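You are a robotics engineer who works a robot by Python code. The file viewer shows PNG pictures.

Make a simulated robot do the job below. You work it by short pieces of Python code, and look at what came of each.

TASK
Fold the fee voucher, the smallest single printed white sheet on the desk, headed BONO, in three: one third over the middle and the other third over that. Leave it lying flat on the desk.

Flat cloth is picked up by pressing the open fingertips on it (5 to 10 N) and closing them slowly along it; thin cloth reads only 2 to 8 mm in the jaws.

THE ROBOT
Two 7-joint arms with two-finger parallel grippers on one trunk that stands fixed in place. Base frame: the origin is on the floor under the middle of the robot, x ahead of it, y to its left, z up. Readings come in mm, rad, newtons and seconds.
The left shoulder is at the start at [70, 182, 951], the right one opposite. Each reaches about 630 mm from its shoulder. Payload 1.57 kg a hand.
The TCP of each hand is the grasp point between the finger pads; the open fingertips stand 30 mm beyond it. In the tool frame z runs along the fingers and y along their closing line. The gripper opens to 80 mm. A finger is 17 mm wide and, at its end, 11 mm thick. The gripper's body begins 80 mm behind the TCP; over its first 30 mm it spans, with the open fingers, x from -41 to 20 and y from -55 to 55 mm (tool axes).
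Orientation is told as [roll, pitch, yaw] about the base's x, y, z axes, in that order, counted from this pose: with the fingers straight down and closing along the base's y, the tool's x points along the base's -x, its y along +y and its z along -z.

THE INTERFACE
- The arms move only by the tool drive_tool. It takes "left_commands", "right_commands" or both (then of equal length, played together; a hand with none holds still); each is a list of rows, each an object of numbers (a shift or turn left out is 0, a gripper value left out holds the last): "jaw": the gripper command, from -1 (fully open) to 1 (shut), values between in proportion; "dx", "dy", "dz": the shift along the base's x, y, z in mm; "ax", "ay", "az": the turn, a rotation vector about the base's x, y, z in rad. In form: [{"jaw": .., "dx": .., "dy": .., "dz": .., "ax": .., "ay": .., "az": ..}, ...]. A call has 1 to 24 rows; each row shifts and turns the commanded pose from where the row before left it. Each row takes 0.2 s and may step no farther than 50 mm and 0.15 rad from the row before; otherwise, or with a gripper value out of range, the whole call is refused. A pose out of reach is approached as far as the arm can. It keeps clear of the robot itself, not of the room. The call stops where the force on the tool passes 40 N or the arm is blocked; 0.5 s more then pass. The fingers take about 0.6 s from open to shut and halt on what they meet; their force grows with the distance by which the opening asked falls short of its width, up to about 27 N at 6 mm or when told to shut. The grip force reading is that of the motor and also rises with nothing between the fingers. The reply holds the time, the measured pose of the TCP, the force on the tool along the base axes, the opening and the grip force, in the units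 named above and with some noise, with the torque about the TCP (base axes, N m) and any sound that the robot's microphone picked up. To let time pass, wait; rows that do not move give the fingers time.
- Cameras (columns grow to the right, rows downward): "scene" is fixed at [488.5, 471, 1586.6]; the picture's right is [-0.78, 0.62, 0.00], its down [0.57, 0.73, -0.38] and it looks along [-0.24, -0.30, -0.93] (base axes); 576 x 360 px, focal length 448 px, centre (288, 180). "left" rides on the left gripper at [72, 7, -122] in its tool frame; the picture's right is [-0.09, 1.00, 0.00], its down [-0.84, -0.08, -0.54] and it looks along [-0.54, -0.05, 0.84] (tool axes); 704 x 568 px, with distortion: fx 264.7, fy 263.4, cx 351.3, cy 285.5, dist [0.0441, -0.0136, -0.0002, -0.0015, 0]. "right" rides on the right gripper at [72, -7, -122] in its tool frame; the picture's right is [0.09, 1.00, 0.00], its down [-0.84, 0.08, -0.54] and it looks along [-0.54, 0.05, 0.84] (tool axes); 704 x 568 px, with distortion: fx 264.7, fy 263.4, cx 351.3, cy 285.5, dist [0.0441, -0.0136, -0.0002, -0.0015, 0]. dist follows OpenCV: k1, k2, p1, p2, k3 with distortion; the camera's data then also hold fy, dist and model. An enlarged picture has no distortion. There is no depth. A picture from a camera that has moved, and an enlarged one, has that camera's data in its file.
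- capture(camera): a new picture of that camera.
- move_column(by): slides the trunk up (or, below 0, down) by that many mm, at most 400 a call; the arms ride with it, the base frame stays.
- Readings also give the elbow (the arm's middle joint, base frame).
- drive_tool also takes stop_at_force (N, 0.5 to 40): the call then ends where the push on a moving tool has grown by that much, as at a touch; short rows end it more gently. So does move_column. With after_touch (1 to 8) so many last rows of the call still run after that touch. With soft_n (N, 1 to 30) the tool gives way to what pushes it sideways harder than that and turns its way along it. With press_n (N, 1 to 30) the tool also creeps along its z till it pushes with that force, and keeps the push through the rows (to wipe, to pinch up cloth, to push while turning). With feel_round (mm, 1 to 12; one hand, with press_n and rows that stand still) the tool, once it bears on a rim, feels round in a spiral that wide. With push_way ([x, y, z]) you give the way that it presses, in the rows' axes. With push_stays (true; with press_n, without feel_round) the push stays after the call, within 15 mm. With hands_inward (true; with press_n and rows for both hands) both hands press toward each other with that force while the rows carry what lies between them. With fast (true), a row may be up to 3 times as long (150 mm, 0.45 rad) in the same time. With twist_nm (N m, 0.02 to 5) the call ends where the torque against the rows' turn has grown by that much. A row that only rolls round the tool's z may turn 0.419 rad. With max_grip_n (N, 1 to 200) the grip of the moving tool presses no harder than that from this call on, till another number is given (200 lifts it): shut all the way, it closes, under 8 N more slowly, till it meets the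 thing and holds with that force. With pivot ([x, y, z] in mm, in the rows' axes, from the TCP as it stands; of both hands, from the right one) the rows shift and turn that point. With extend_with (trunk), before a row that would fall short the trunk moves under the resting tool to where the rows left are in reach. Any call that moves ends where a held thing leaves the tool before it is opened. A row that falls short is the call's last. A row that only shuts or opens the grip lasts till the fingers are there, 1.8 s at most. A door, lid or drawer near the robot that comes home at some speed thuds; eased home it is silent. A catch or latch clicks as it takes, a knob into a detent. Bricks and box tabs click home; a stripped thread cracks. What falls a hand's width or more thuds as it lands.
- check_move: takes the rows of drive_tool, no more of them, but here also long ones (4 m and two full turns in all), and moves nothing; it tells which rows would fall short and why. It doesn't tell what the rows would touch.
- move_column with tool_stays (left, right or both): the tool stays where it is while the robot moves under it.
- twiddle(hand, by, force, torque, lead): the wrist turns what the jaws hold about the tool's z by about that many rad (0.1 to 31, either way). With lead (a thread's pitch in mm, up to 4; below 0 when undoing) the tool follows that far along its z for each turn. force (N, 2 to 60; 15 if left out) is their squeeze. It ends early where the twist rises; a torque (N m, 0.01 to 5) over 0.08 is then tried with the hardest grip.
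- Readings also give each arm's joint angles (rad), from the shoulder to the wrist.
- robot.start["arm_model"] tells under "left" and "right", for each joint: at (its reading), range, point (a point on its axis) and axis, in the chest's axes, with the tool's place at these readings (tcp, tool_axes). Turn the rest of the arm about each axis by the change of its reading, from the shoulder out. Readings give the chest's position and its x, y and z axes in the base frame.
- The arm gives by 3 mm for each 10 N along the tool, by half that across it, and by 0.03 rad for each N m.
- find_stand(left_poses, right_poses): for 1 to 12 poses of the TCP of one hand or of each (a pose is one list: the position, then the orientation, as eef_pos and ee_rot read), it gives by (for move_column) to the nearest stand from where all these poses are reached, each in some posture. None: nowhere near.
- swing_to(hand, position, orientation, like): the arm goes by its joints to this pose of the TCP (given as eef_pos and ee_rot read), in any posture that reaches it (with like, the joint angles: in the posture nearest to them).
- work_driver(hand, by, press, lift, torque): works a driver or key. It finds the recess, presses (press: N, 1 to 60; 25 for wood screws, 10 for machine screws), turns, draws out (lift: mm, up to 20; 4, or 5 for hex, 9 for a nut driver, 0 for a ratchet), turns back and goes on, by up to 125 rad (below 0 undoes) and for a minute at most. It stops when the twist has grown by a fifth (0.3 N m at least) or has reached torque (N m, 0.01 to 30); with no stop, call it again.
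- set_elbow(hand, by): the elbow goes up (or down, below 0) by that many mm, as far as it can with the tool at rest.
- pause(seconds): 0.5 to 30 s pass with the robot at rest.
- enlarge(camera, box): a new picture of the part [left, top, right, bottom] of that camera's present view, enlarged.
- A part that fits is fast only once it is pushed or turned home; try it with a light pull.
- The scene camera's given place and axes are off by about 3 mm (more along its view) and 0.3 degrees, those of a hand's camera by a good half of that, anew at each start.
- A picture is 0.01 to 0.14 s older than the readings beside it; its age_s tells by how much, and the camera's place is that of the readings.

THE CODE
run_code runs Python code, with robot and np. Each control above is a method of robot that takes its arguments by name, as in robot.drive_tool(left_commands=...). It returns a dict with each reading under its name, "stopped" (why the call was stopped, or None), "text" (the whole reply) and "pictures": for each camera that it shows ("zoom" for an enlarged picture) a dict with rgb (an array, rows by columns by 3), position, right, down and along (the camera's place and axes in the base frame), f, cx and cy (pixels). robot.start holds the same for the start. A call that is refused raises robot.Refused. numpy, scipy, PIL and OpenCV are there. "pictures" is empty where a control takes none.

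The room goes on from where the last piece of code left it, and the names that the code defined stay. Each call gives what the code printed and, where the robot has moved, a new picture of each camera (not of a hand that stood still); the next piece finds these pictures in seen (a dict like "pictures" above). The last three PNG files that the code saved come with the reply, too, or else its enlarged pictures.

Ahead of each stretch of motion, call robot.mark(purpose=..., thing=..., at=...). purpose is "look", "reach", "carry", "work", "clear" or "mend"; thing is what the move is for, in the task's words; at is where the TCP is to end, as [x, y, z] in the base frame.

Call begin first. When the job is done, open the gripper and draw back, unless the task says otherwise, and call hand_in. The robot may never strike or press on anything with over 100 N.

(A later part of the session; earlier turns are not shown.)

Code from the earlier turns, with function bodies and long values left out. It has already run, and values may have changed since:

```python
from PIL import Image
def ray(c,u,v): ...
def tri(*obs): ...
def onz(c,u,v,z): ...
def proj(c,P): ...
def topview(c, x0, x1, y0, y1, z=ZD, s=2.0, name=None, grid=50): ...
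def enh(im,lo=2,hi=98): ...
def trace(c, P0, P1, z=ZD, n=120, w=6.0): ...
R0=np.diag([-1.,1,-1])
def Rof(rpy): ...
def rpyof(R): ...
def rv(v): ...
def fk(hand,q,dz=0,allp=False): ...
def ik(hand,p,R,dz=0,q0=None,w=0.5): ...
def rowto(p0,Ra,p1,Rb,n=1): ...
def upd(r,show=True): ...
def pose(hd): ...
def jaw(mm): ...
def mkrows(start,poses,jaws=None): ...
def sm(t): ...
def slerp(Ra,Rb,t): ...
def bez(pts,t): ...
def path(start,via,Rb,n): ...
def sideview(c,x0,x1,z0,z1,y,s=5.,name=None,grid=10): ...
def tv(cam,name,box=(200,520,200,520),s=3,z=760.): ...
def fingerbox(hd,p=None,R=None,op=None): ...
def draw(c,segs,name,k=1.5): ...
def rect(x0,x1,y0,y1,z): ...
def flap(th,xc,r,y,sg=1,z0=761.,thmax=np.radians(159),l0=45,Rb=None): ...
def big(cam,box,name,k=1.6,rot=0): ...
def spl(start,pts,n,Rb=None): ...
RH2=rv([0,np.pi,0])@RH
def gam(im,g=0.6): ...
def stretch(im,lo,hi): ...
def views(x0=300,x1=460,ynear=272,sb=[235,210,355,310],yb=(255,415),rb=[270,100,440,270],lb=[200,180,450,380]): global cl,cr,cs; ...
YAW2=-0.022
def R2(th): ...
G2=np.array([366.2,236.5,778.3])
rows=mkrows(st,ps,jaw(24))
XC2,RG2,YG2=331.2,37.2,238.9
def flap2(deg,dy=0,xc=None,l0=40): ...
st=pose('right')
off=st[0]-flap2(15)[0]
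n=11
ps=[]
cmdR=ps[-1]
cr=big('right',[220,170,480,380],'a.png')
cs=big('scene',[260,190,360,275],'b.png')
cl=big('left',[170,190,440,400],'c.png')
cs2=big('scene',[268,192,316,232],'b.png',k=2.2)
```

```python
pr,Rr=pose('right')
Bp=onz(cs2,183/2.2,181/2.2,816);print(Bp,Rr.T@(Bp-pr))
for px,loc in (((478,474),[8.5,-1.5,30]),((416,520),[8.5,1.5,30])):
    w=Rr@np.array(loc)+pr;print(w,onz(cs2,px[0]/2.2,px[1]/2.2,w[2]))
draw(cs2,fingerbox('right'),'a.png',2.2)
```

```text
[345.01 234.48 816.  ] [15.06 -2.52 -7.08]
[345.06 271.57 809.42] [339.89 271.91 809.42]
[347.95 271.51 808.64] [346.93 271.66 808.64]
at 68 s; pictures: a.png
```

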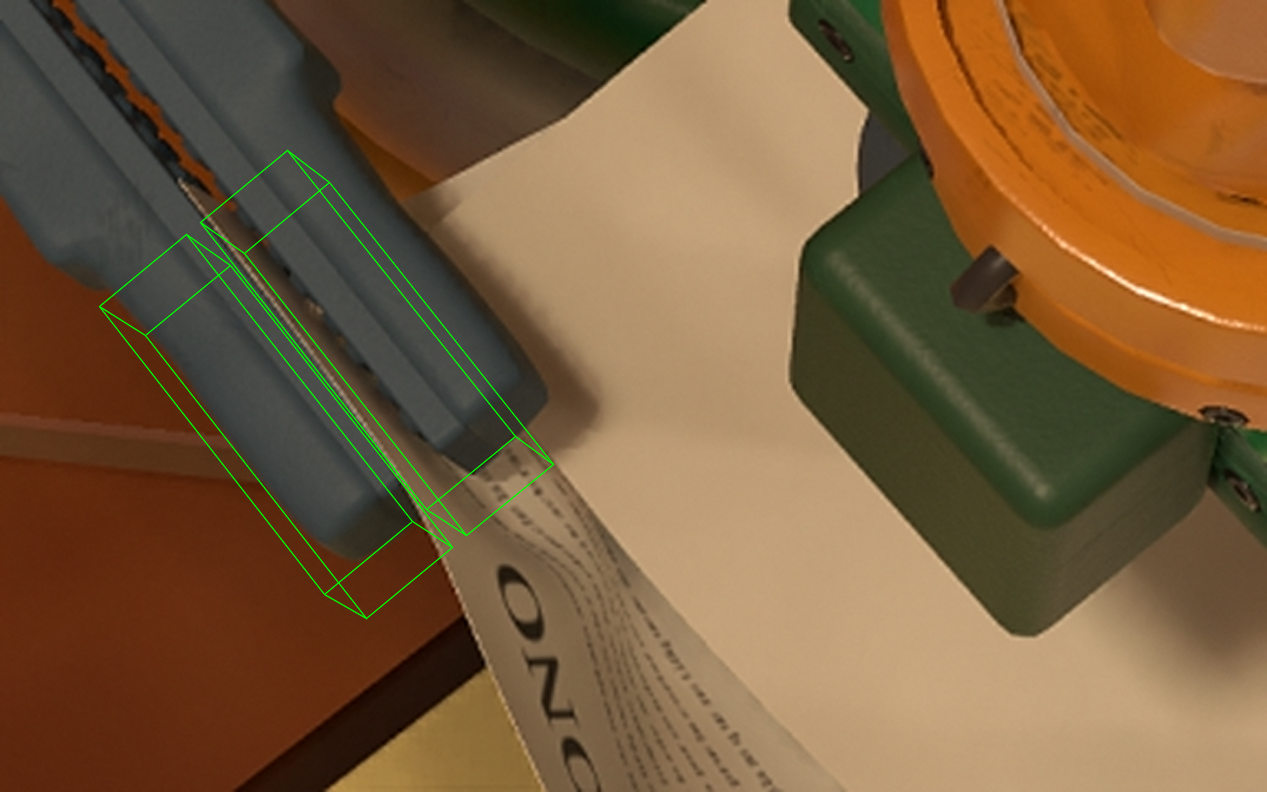

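```python
n=15;SH=42.
ps2=[];lrows=[];prev=0
for i in range(1,n+1):
    t=sm(i/n);k=sm(i/(n-3))
    p,R=flap2(75+55*t,dy=SH*k-1.5*t,xc=XC2+0.8*t+5*t)
    ps2.append((p,R))
    lrows.append(dict(dy=float(SH*(k-prev)),dz=float(-0.8*(k-prev))));prev=k
rrows=mkrows(cmdR,ps2)
print(robot.check_move(left_commands=lrows,right_commands=rrows)['text'])
robot.mark(purpose='work',thing='headed third of the fee voucher',at=ps2[-1][0].tolist())
upd(robot.drive_tool(left_commands=lrows,right_commands=rrows));cmdR=ps2[-1];print(cmdR[0])
cr=big('right',[220,150,480,360],'a.png');cs=big('scene',[275,205,375,285],'b.png');cl=big('left',[170,190,440,400],'c.png')
```

```text
every row is in reach
t 71.6 stopped: None
  left [289.6, 355.1, 791.6] [0.0, -0.006, 0.022] F [0.5, -1.0, 7.1] M [0.01, 0.01, 0.0] open 49.9 g 0.0
  right [314.9, 281.1, 795.4] [1.573, 0.868, -0.02] F [-0.1, -1.1, 0.3] M [0.03, 0.03, -0.03] open 1.7 g 16.2
[315.2  279.88 795.02]
at 72 s; pictures: scene, right, left, a.png, b.png, c.png
```

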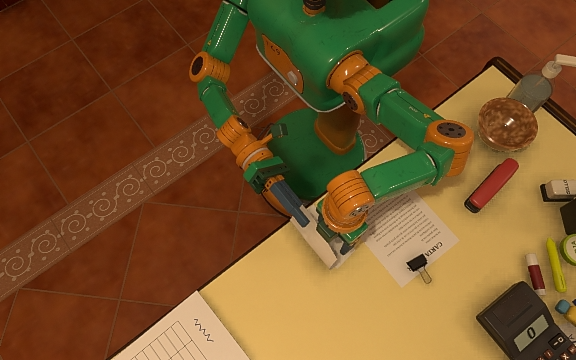

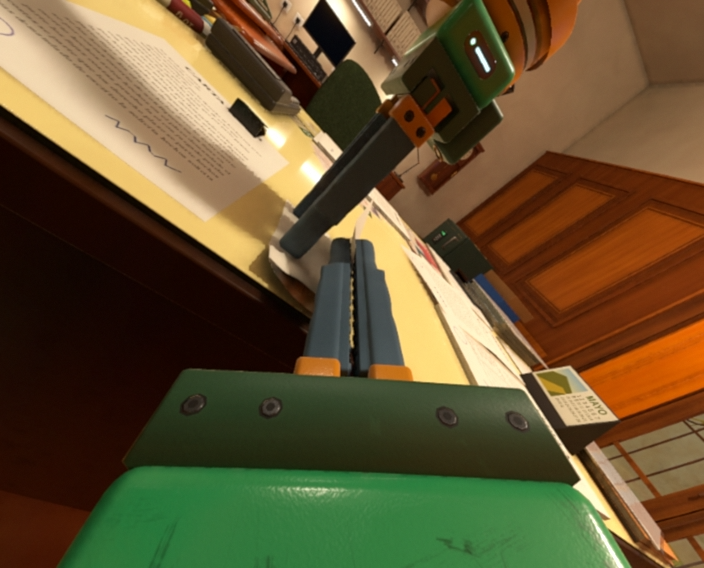

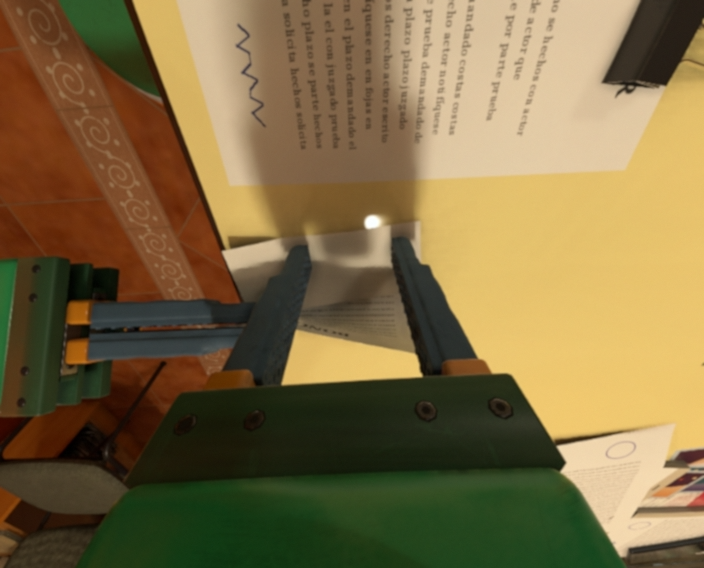

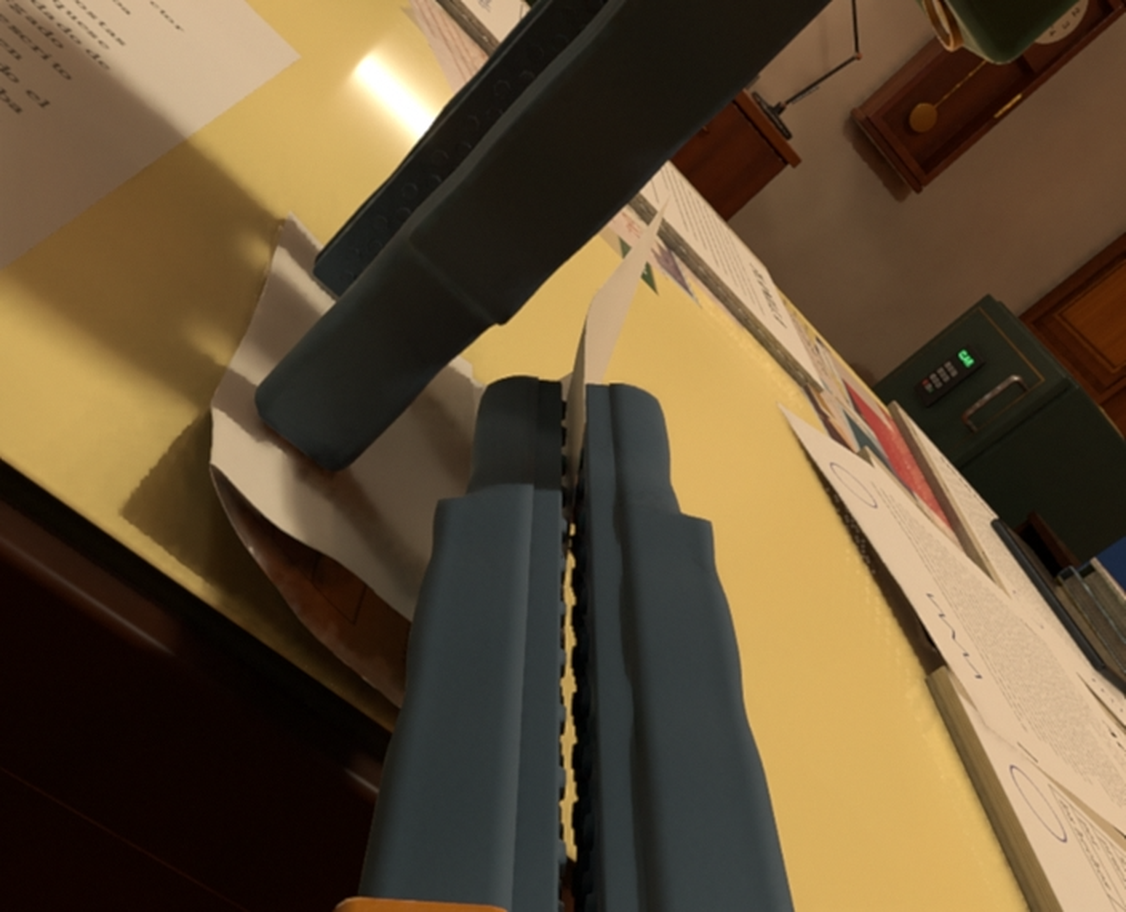

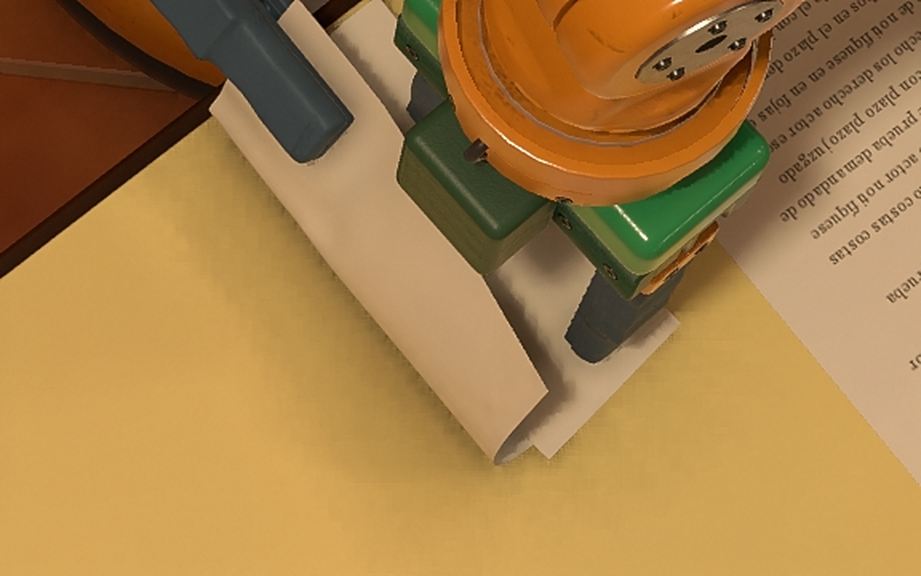

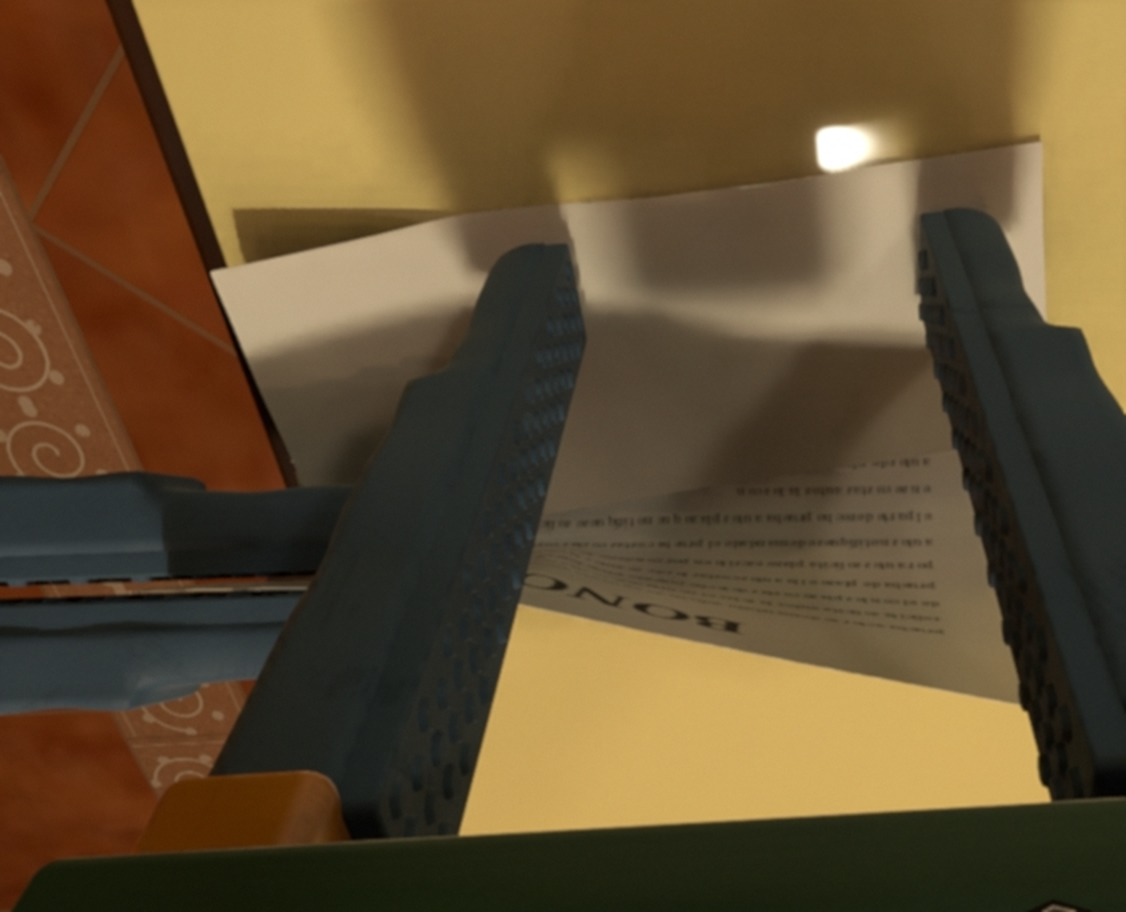

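```python
Image.fromarray(gam(sideview(cr,255,365,745,825,279,s=10,grid=10),0.7)).save('a.png')
topview(cs,240,360,255,415,z=762,s=6,name='b.png',grid=10)
print(onz(cs,680/1.6,322/1.6,762))
for px in ((211,270),(460,214),(600,201),(760,184),(1040,142)): print(onz(cl,px[0]/1.6,px[1]/1.6,762))
print(tri((cs,548/1.6,391/1.6),(cr,667/1.6,202/1.6)))
```

```text
[267.06 394.65 762.  ]
[283.41 276.27 762.  ]
[277.39 314.8  762.  ]
[276.9  335.09 762.  ]
[276.03 357.97 762.  ]
[272.78 396.96 762.  ]
(array([320.87, 392.1 , 818.21]), [2.7, 2.7])
at 72 s; pictures: a.png, b.png
```

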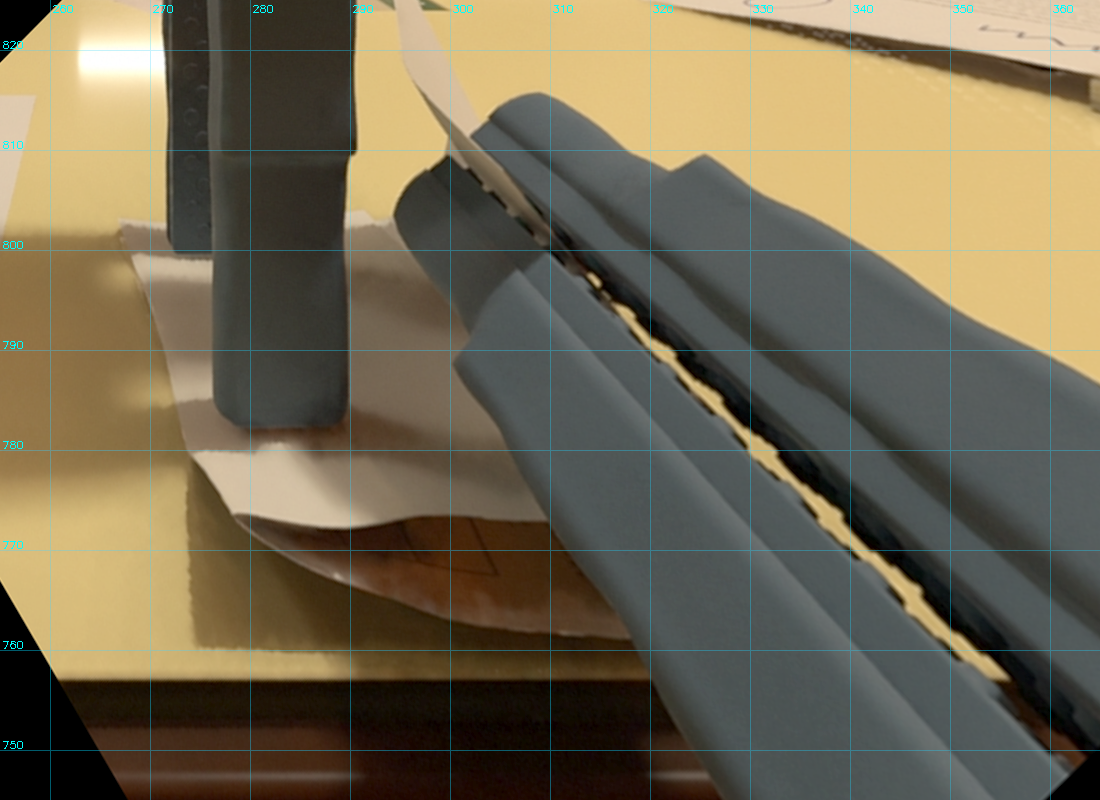

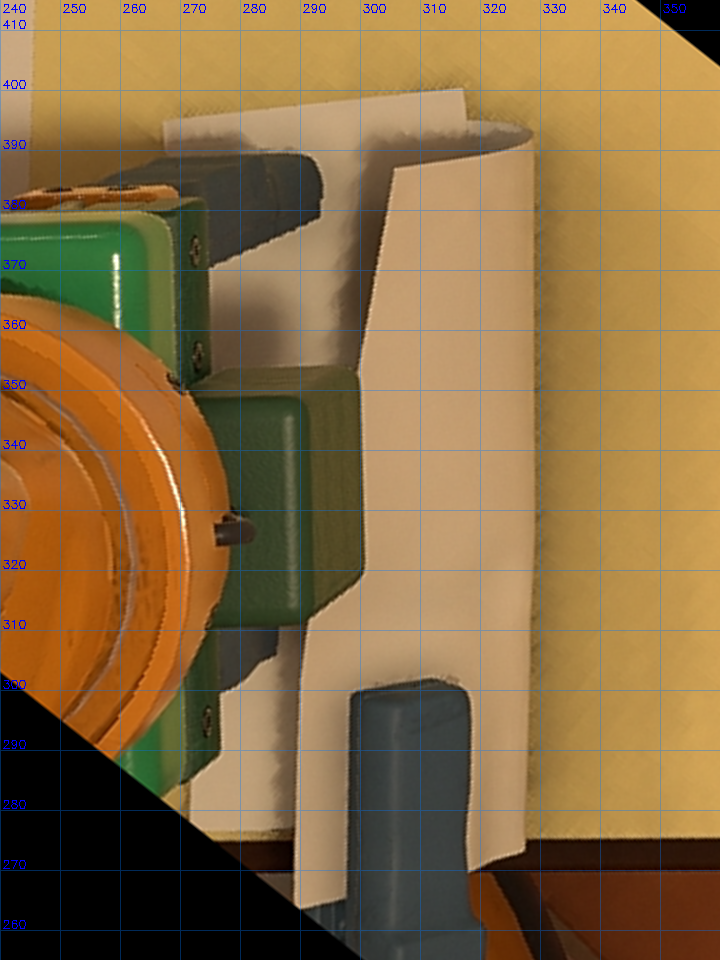

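```python
robot.mark(purpose='reach',thing='folded edge of the fee voucher',at=[273.,356.,791.])
st=pose('left')
rows=mkrows(st,spl(st,[[288,355,802],[278,356,808]],5))
upd(robot.drive_tool(left_commands=rows))
def views2(yn=279):
    global cr,cs,cl
    cr=robot.enlarge(camera='right',box=[220,150,480,360])['pictures']['zoom']
    Image.fromarray(gam(sideview(cr,255,365,745,825,yn,s=9,grid=10),0.7)).save('a.png')
    cs=robot.enlarge(camera='scene',box=[275,205,375,285])['pictures']['zoom']
    topview(cs,240,360,255,415,z=762,s=6,name='b.png',grid=10)
    cl=big('left',[170,190,440,400],'c.png')
views2()
```

```text
t 72.8 stopped: None
  left [279.0, 355.5, 806.2] [-0.003, -0.003, 0.019] F [0.5, 0.5, 0.0] M [-0.02, 0.01, -0.01] open 49.9 g 0.1
  right [315.1, 281.6, 795.6] [1.574, 0.87, -0.02] F [0.1, 0.3, 0.3] M [0.04, 0.03, 0.02] open 1.7 g 16.5
at 73 s; pictures: scene, left, a.png, b.png, c.png
```

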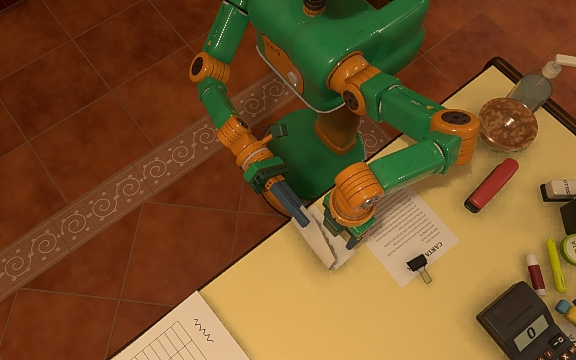

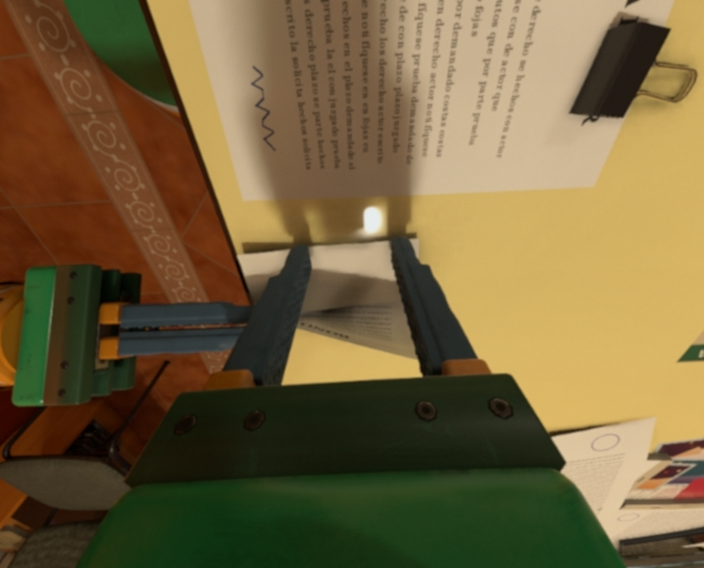

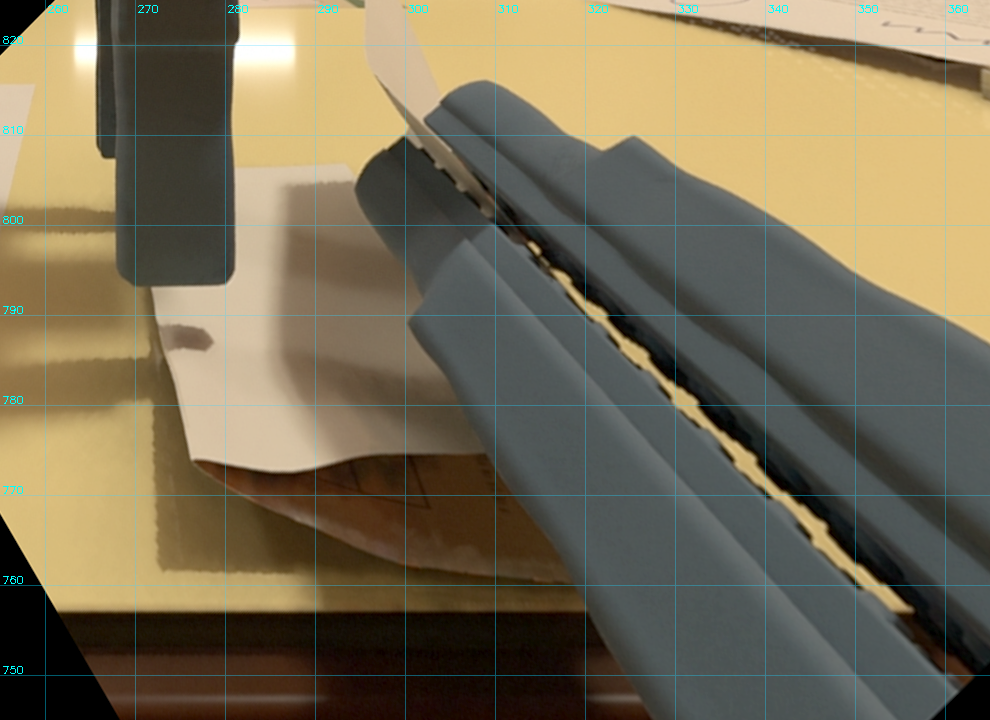

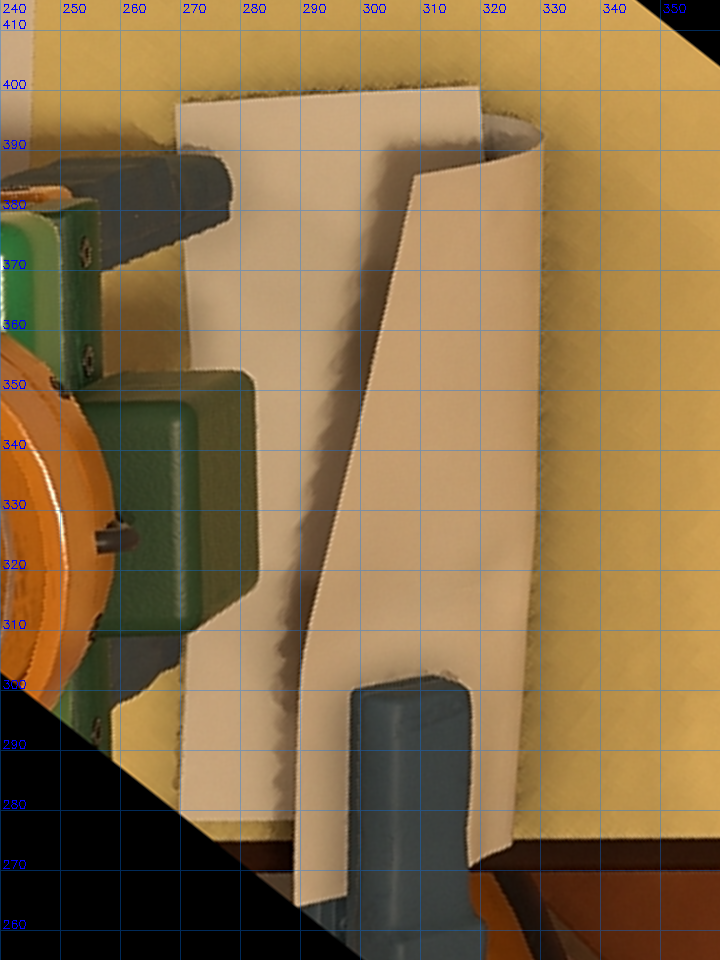

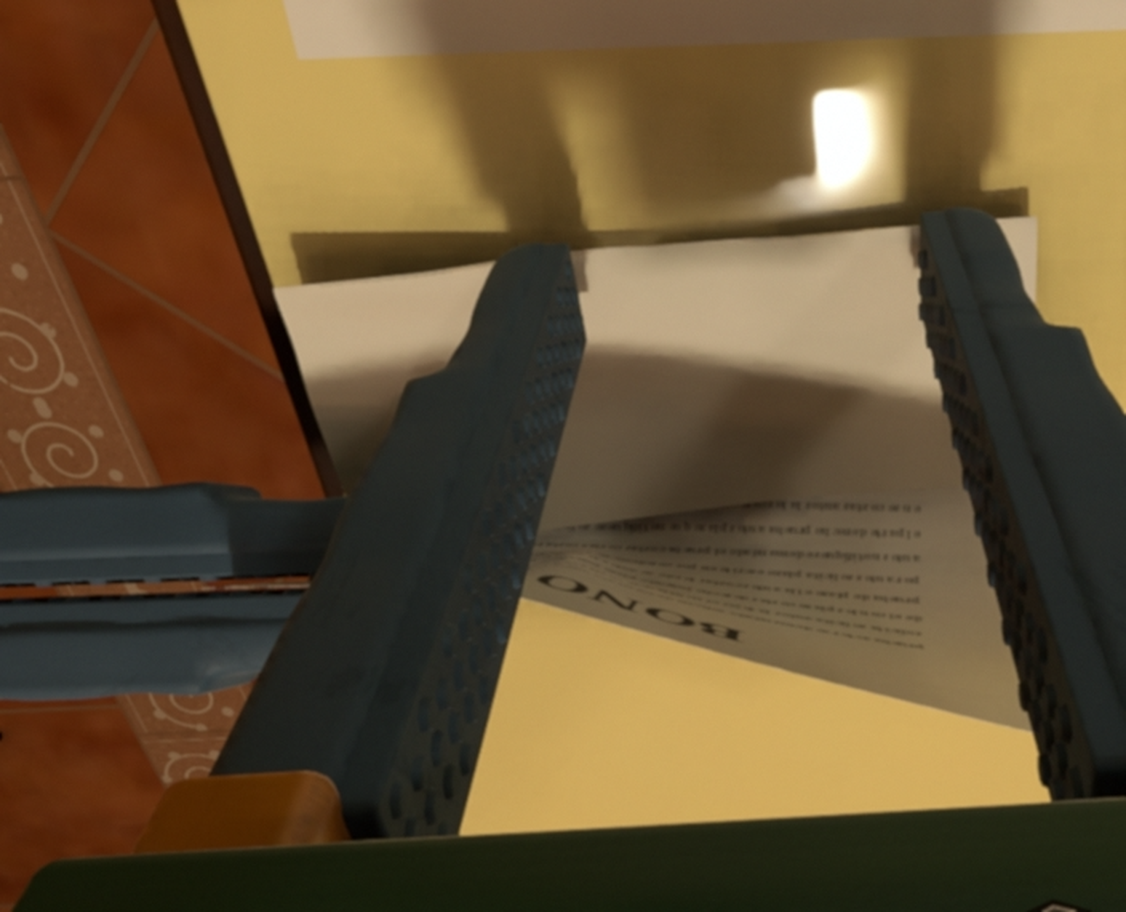

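```python
st=pose('left')
rows=mkrows(st,spl(st,[[274,357,803],[272.5,357,793]],5,R0))
upd(robot.drive_tool(left_commands=rows))
upd(robot.drive_tool(left_commands=[{}]*3,press_n=5,push_stays=True))
pr,_=pose('right')
robot.mark(purpose='work',thing='headed third of the fee voucher',at=[297.5,284.,779.5])
Rpin2=rv([-0.05,0,0])@R2(np.radians(160))
n=9
st=(pr,cmdR[1])
ps3=[(bez([pr,[306,283,790],[300.0,284,783.0]],sm(i/n)),slerp(cmdR[1],Rpin2,sm(i/n))) for i in range(1,n+1)]
rows=mkrows(st,ps3)
print(robot.check_move(right_commands=rows+[dict(dx=-3,dz=-5)])['text'])
upd(robot.drive_tool(right_commands=rows,stop_at_force=5))
views2(280)
```

```text
t 74.2 stopped: None
  left [271.6, 358.3, 791.2] [0.002, -0.001, 0.006] F [-0.2, 0.5, 1.8] M [-0.04, -0.03, -0.02] open 49.9 g 0.0
  right [315.1, 281.5, 795.5] [1.574, 0.87, -0.02] F [-0.8, 0.6, 0.8] M [0.0, 0.02, 0.0] open 1.7 g 16.2
t 75.0 stopped: None
  left [271.2, 358.2, 791.0] [0.0, -0.005, 0.007] F [2.0, -0.5, 5.8] M [-0.04, -0.12, 0.0] open 49.9 g 0.1
  right [315.0, 281.1, 795.6] [1.575, 0.871, -0.017] F [0.1, 0.0, -0.1] M [0.05, 0.01, 0.0] open 1.7 g 16.3
every row is in reach
t 77.3 stopped: None
  left [271.5, 358.3, 791.0] [0.0, -0.003, 0.007] F [-1.5, 0.0, 4.5] M [-0.01, 0.0, 0.05] open 49.9 g 0.1
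  right [300.0, 283.5, 782.6] [1.519, 0.345, -0.039] F [-0.3, 0.1, 0.5] M [0.03, 0.03, 0.0] open 1.7 g 16.6
at 77 s; pictures: scene, right, left, a.png, b.png, c.png
```

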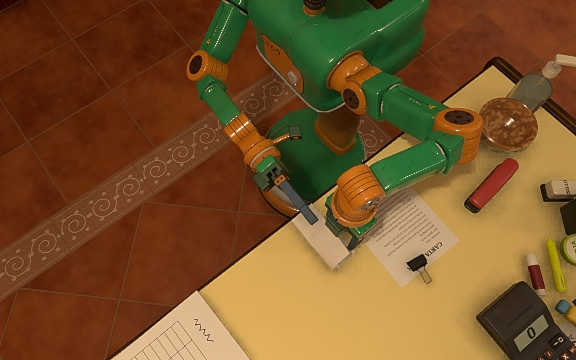

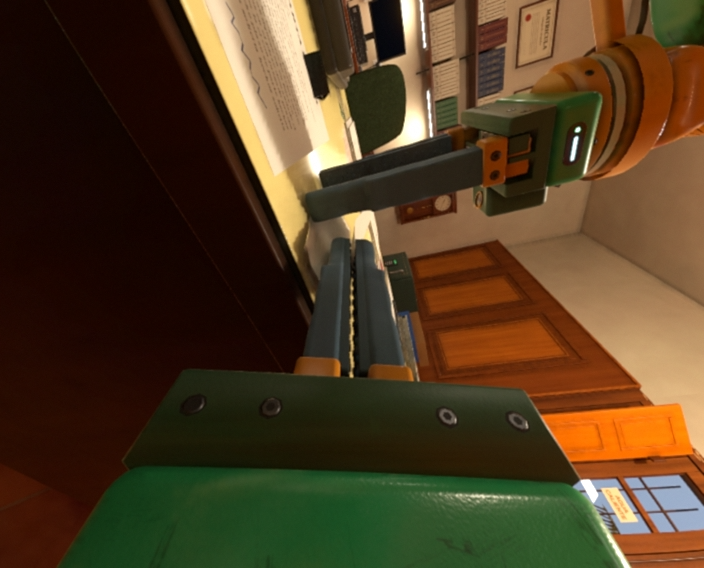

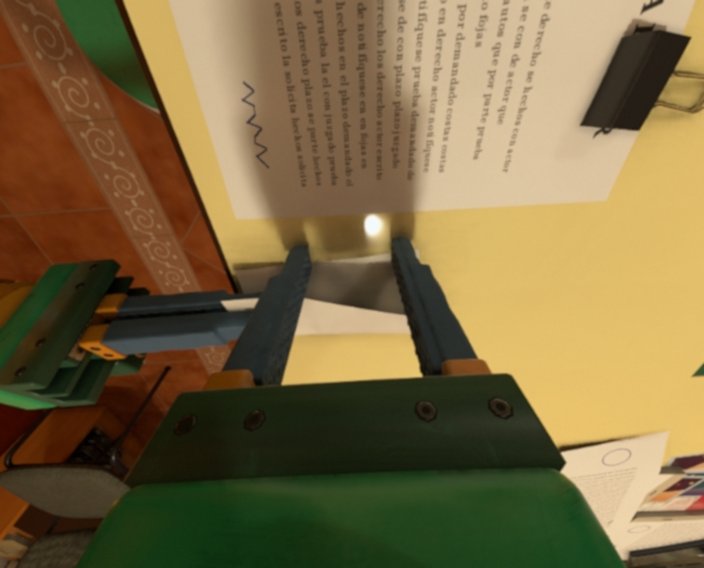

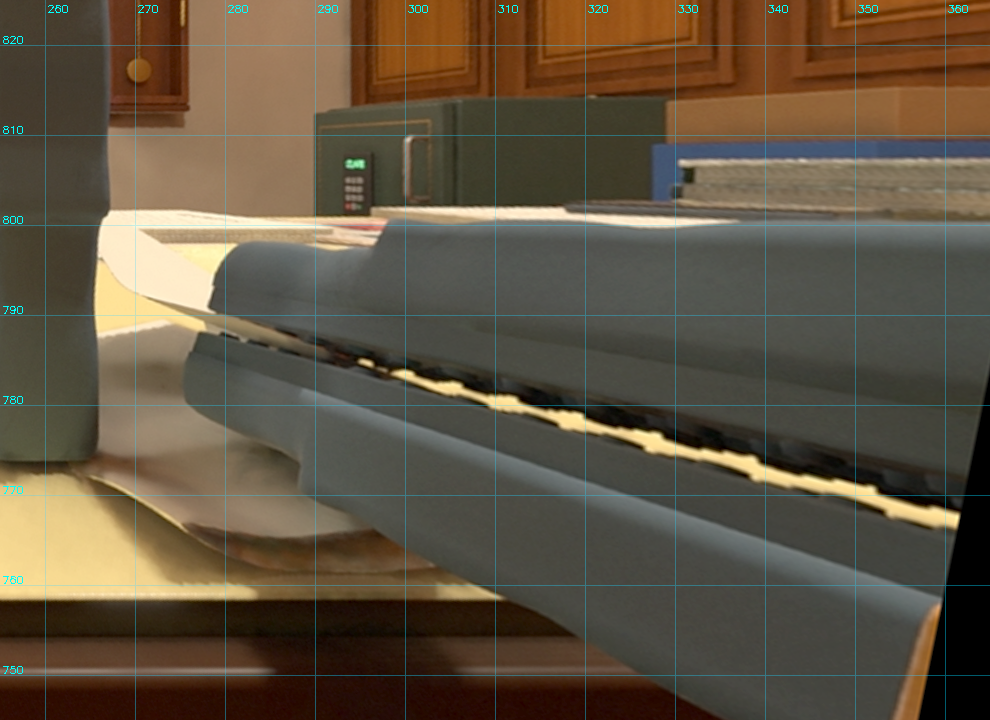

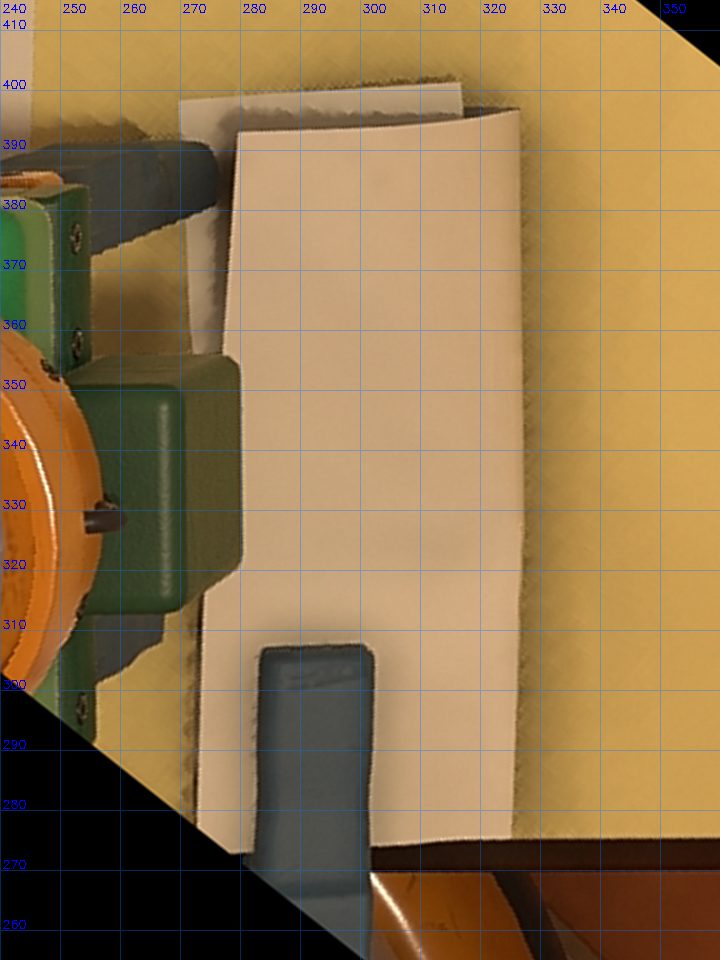

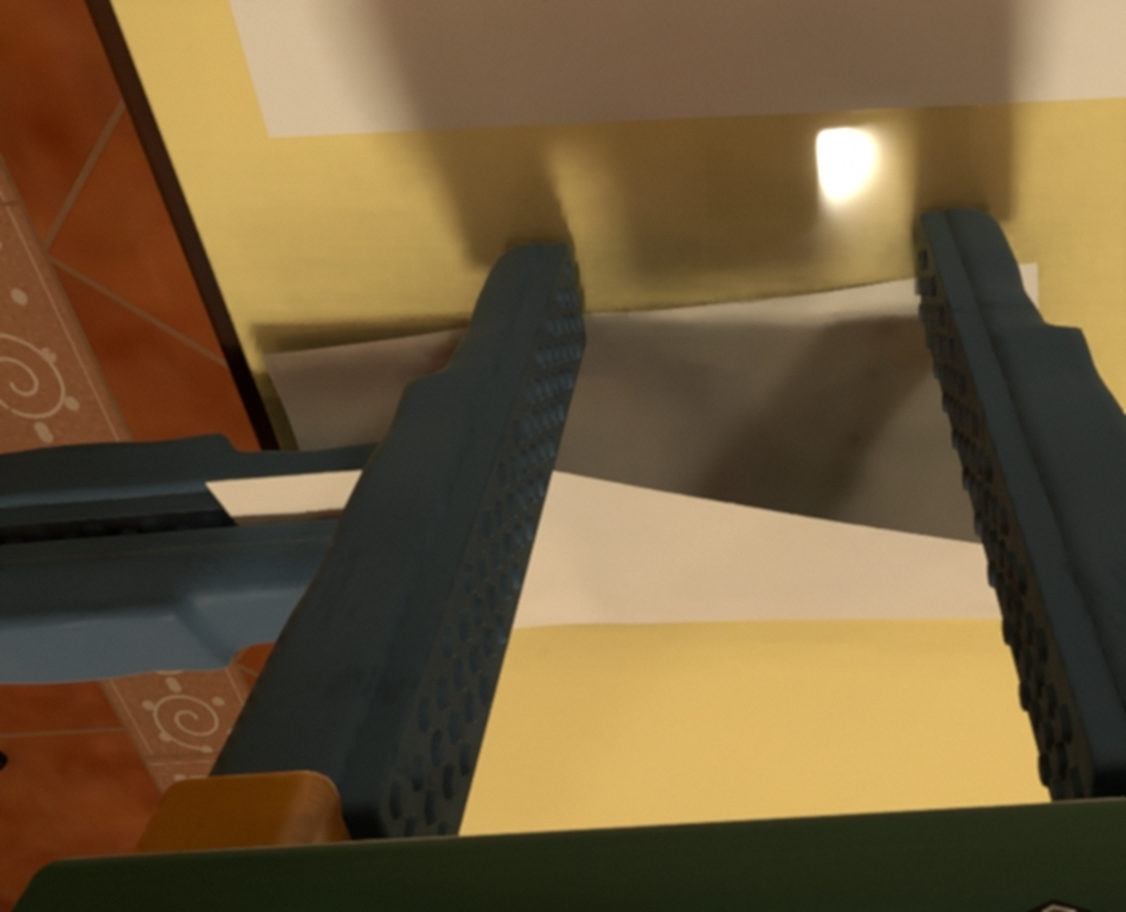

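```python
rows=[dict(dx=-1.2,dz=-0.7),dict(dx=-1.3,dz=-0.7)]+[dict(dx=-0.15,dz=-0.7)]*9
upd(robot.drive_tool(right_commands=rows,stop_at_force=3.5))
views2(280)
pr,Rr=pose('right')
```

```text
t 79.7 stopped: stopped in row 9 (right hand): the force on the tool changed by as much as was asked; the commanded pose now lies on the row's line, as far along as the tool got
  left [271.2, 358.2, 791.0] [0.0, -0.005, 0.007] F [0.6, 0.3, 6.0] M [0.0, -0.06, 0.01] open 49.9 g 0.0
  right [297.6, 283.0, 777.5] [1.521, 0.347, -0.039] F [-0.1, 0.4, 2.4] M [-0.01, 0.02, -0.01] open 1.7 g 16.2
at 80 s; pictures: scene, right, a.png, b.png, c.png
```

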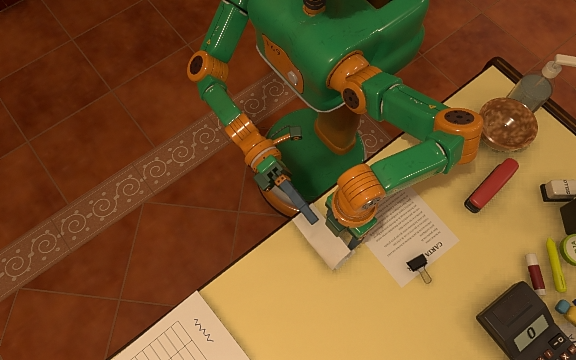

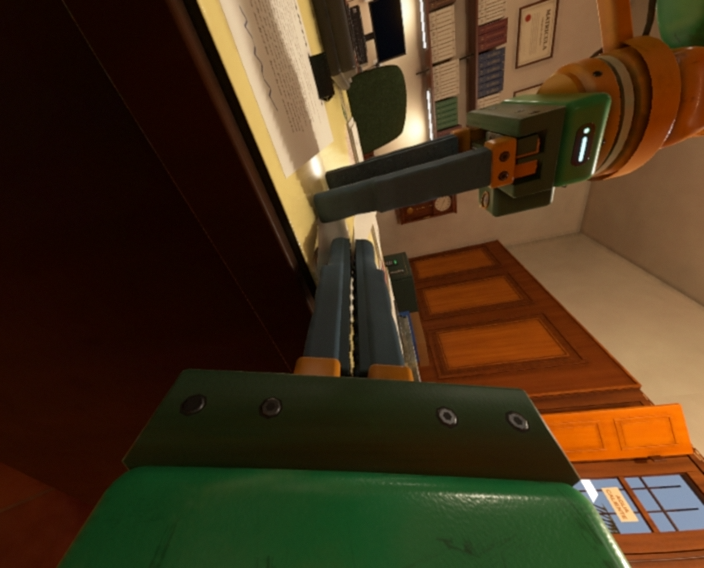

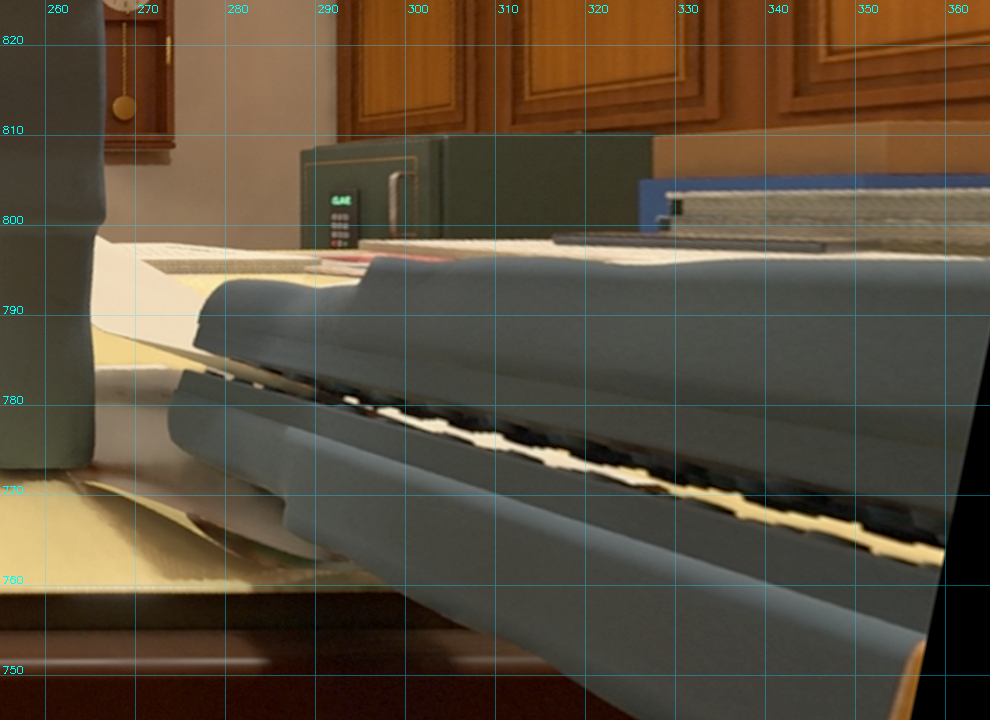

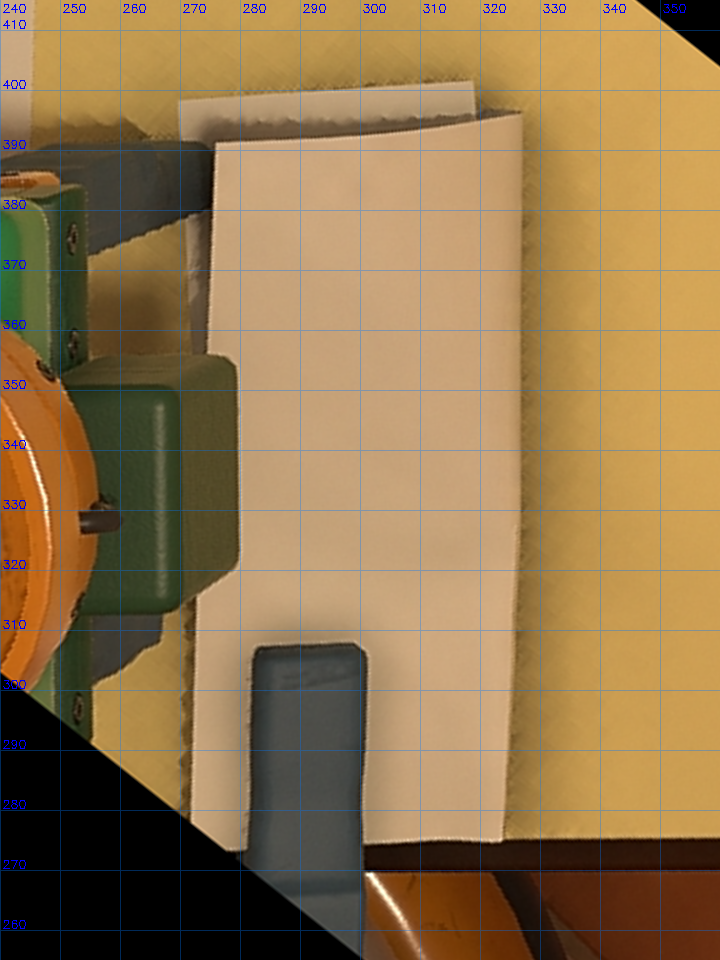

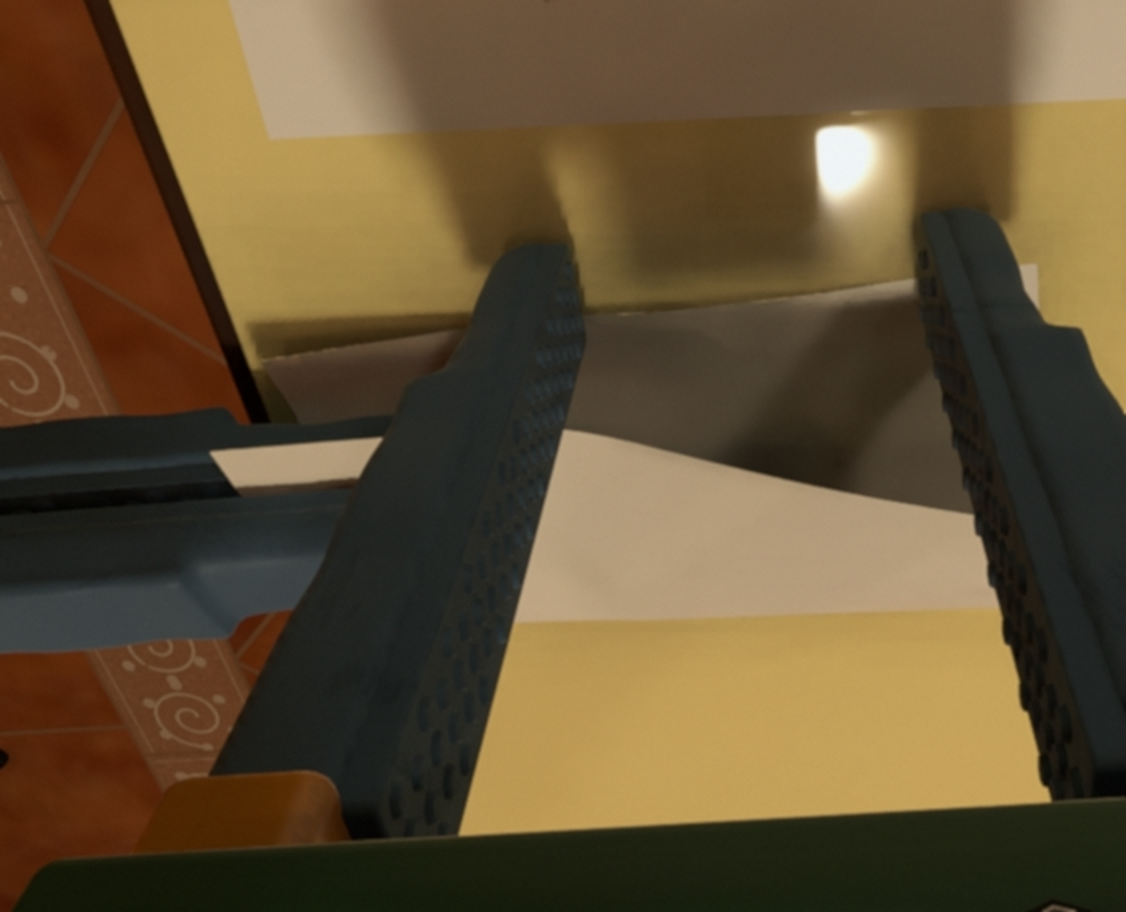

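```python
robot.mark(purpose='work',thing='second crease of the fee voucher',at=[328.,378.,792.])
st=pose('left')
n=15
lp=[st,st]+spl(st,[[270,358.5,803],[269,360,826],[282,366,845],[320,376,845],[336,378,830]],n,rv([0,0,-0.03])@R0)
lrows=mkrows(st,lp,[None]*8+[jaw(10)]+[None]*(n-7))
rrows=[dict(ax=-0.03,dz=-0.7)]+[{}]*(n+1)
print(robot.check_move(left_commands=lrows,right_commands=rrows)['text'])
upd(robot.drive_tool(left_commands=lrows,right_commands=rrows))
cr=robot.enlarge(camera='right',box=[290,170,420,275])['pictures']['zoom']
Image.fromarray(gam(sideview(cr,255,365,750,820,396,s=10,grid=10),0.9)).save('a.png')
cs=robot.enlarge(camera='scene',box=[275,205,375,285])['pictures']['zoom']
topview(cs,240,360,255,415,z=762,s=6,name='b.png',grid=10)
cl=big('left',[140,100,440,330],'c.png')
```

```text
every row is in reach
t 83.5 stopped: None
  left [338.9, 377.5, 829.2] [0.002, 0.009, -0.036] F [0.1, -0.5, -0.1] M [-0.03, 0.01, 0.0] open 9.8 g 0.1
  right [298.0, 283.2, 777.4] [1.484, 0.348, -0.049] F [-0.3, 0.0, 2.8] M [0.01, 0.02, 0.04] open 1.7 g 16.2
at 83 s; pictures: scene, left, a.png, b.png, c.png
```

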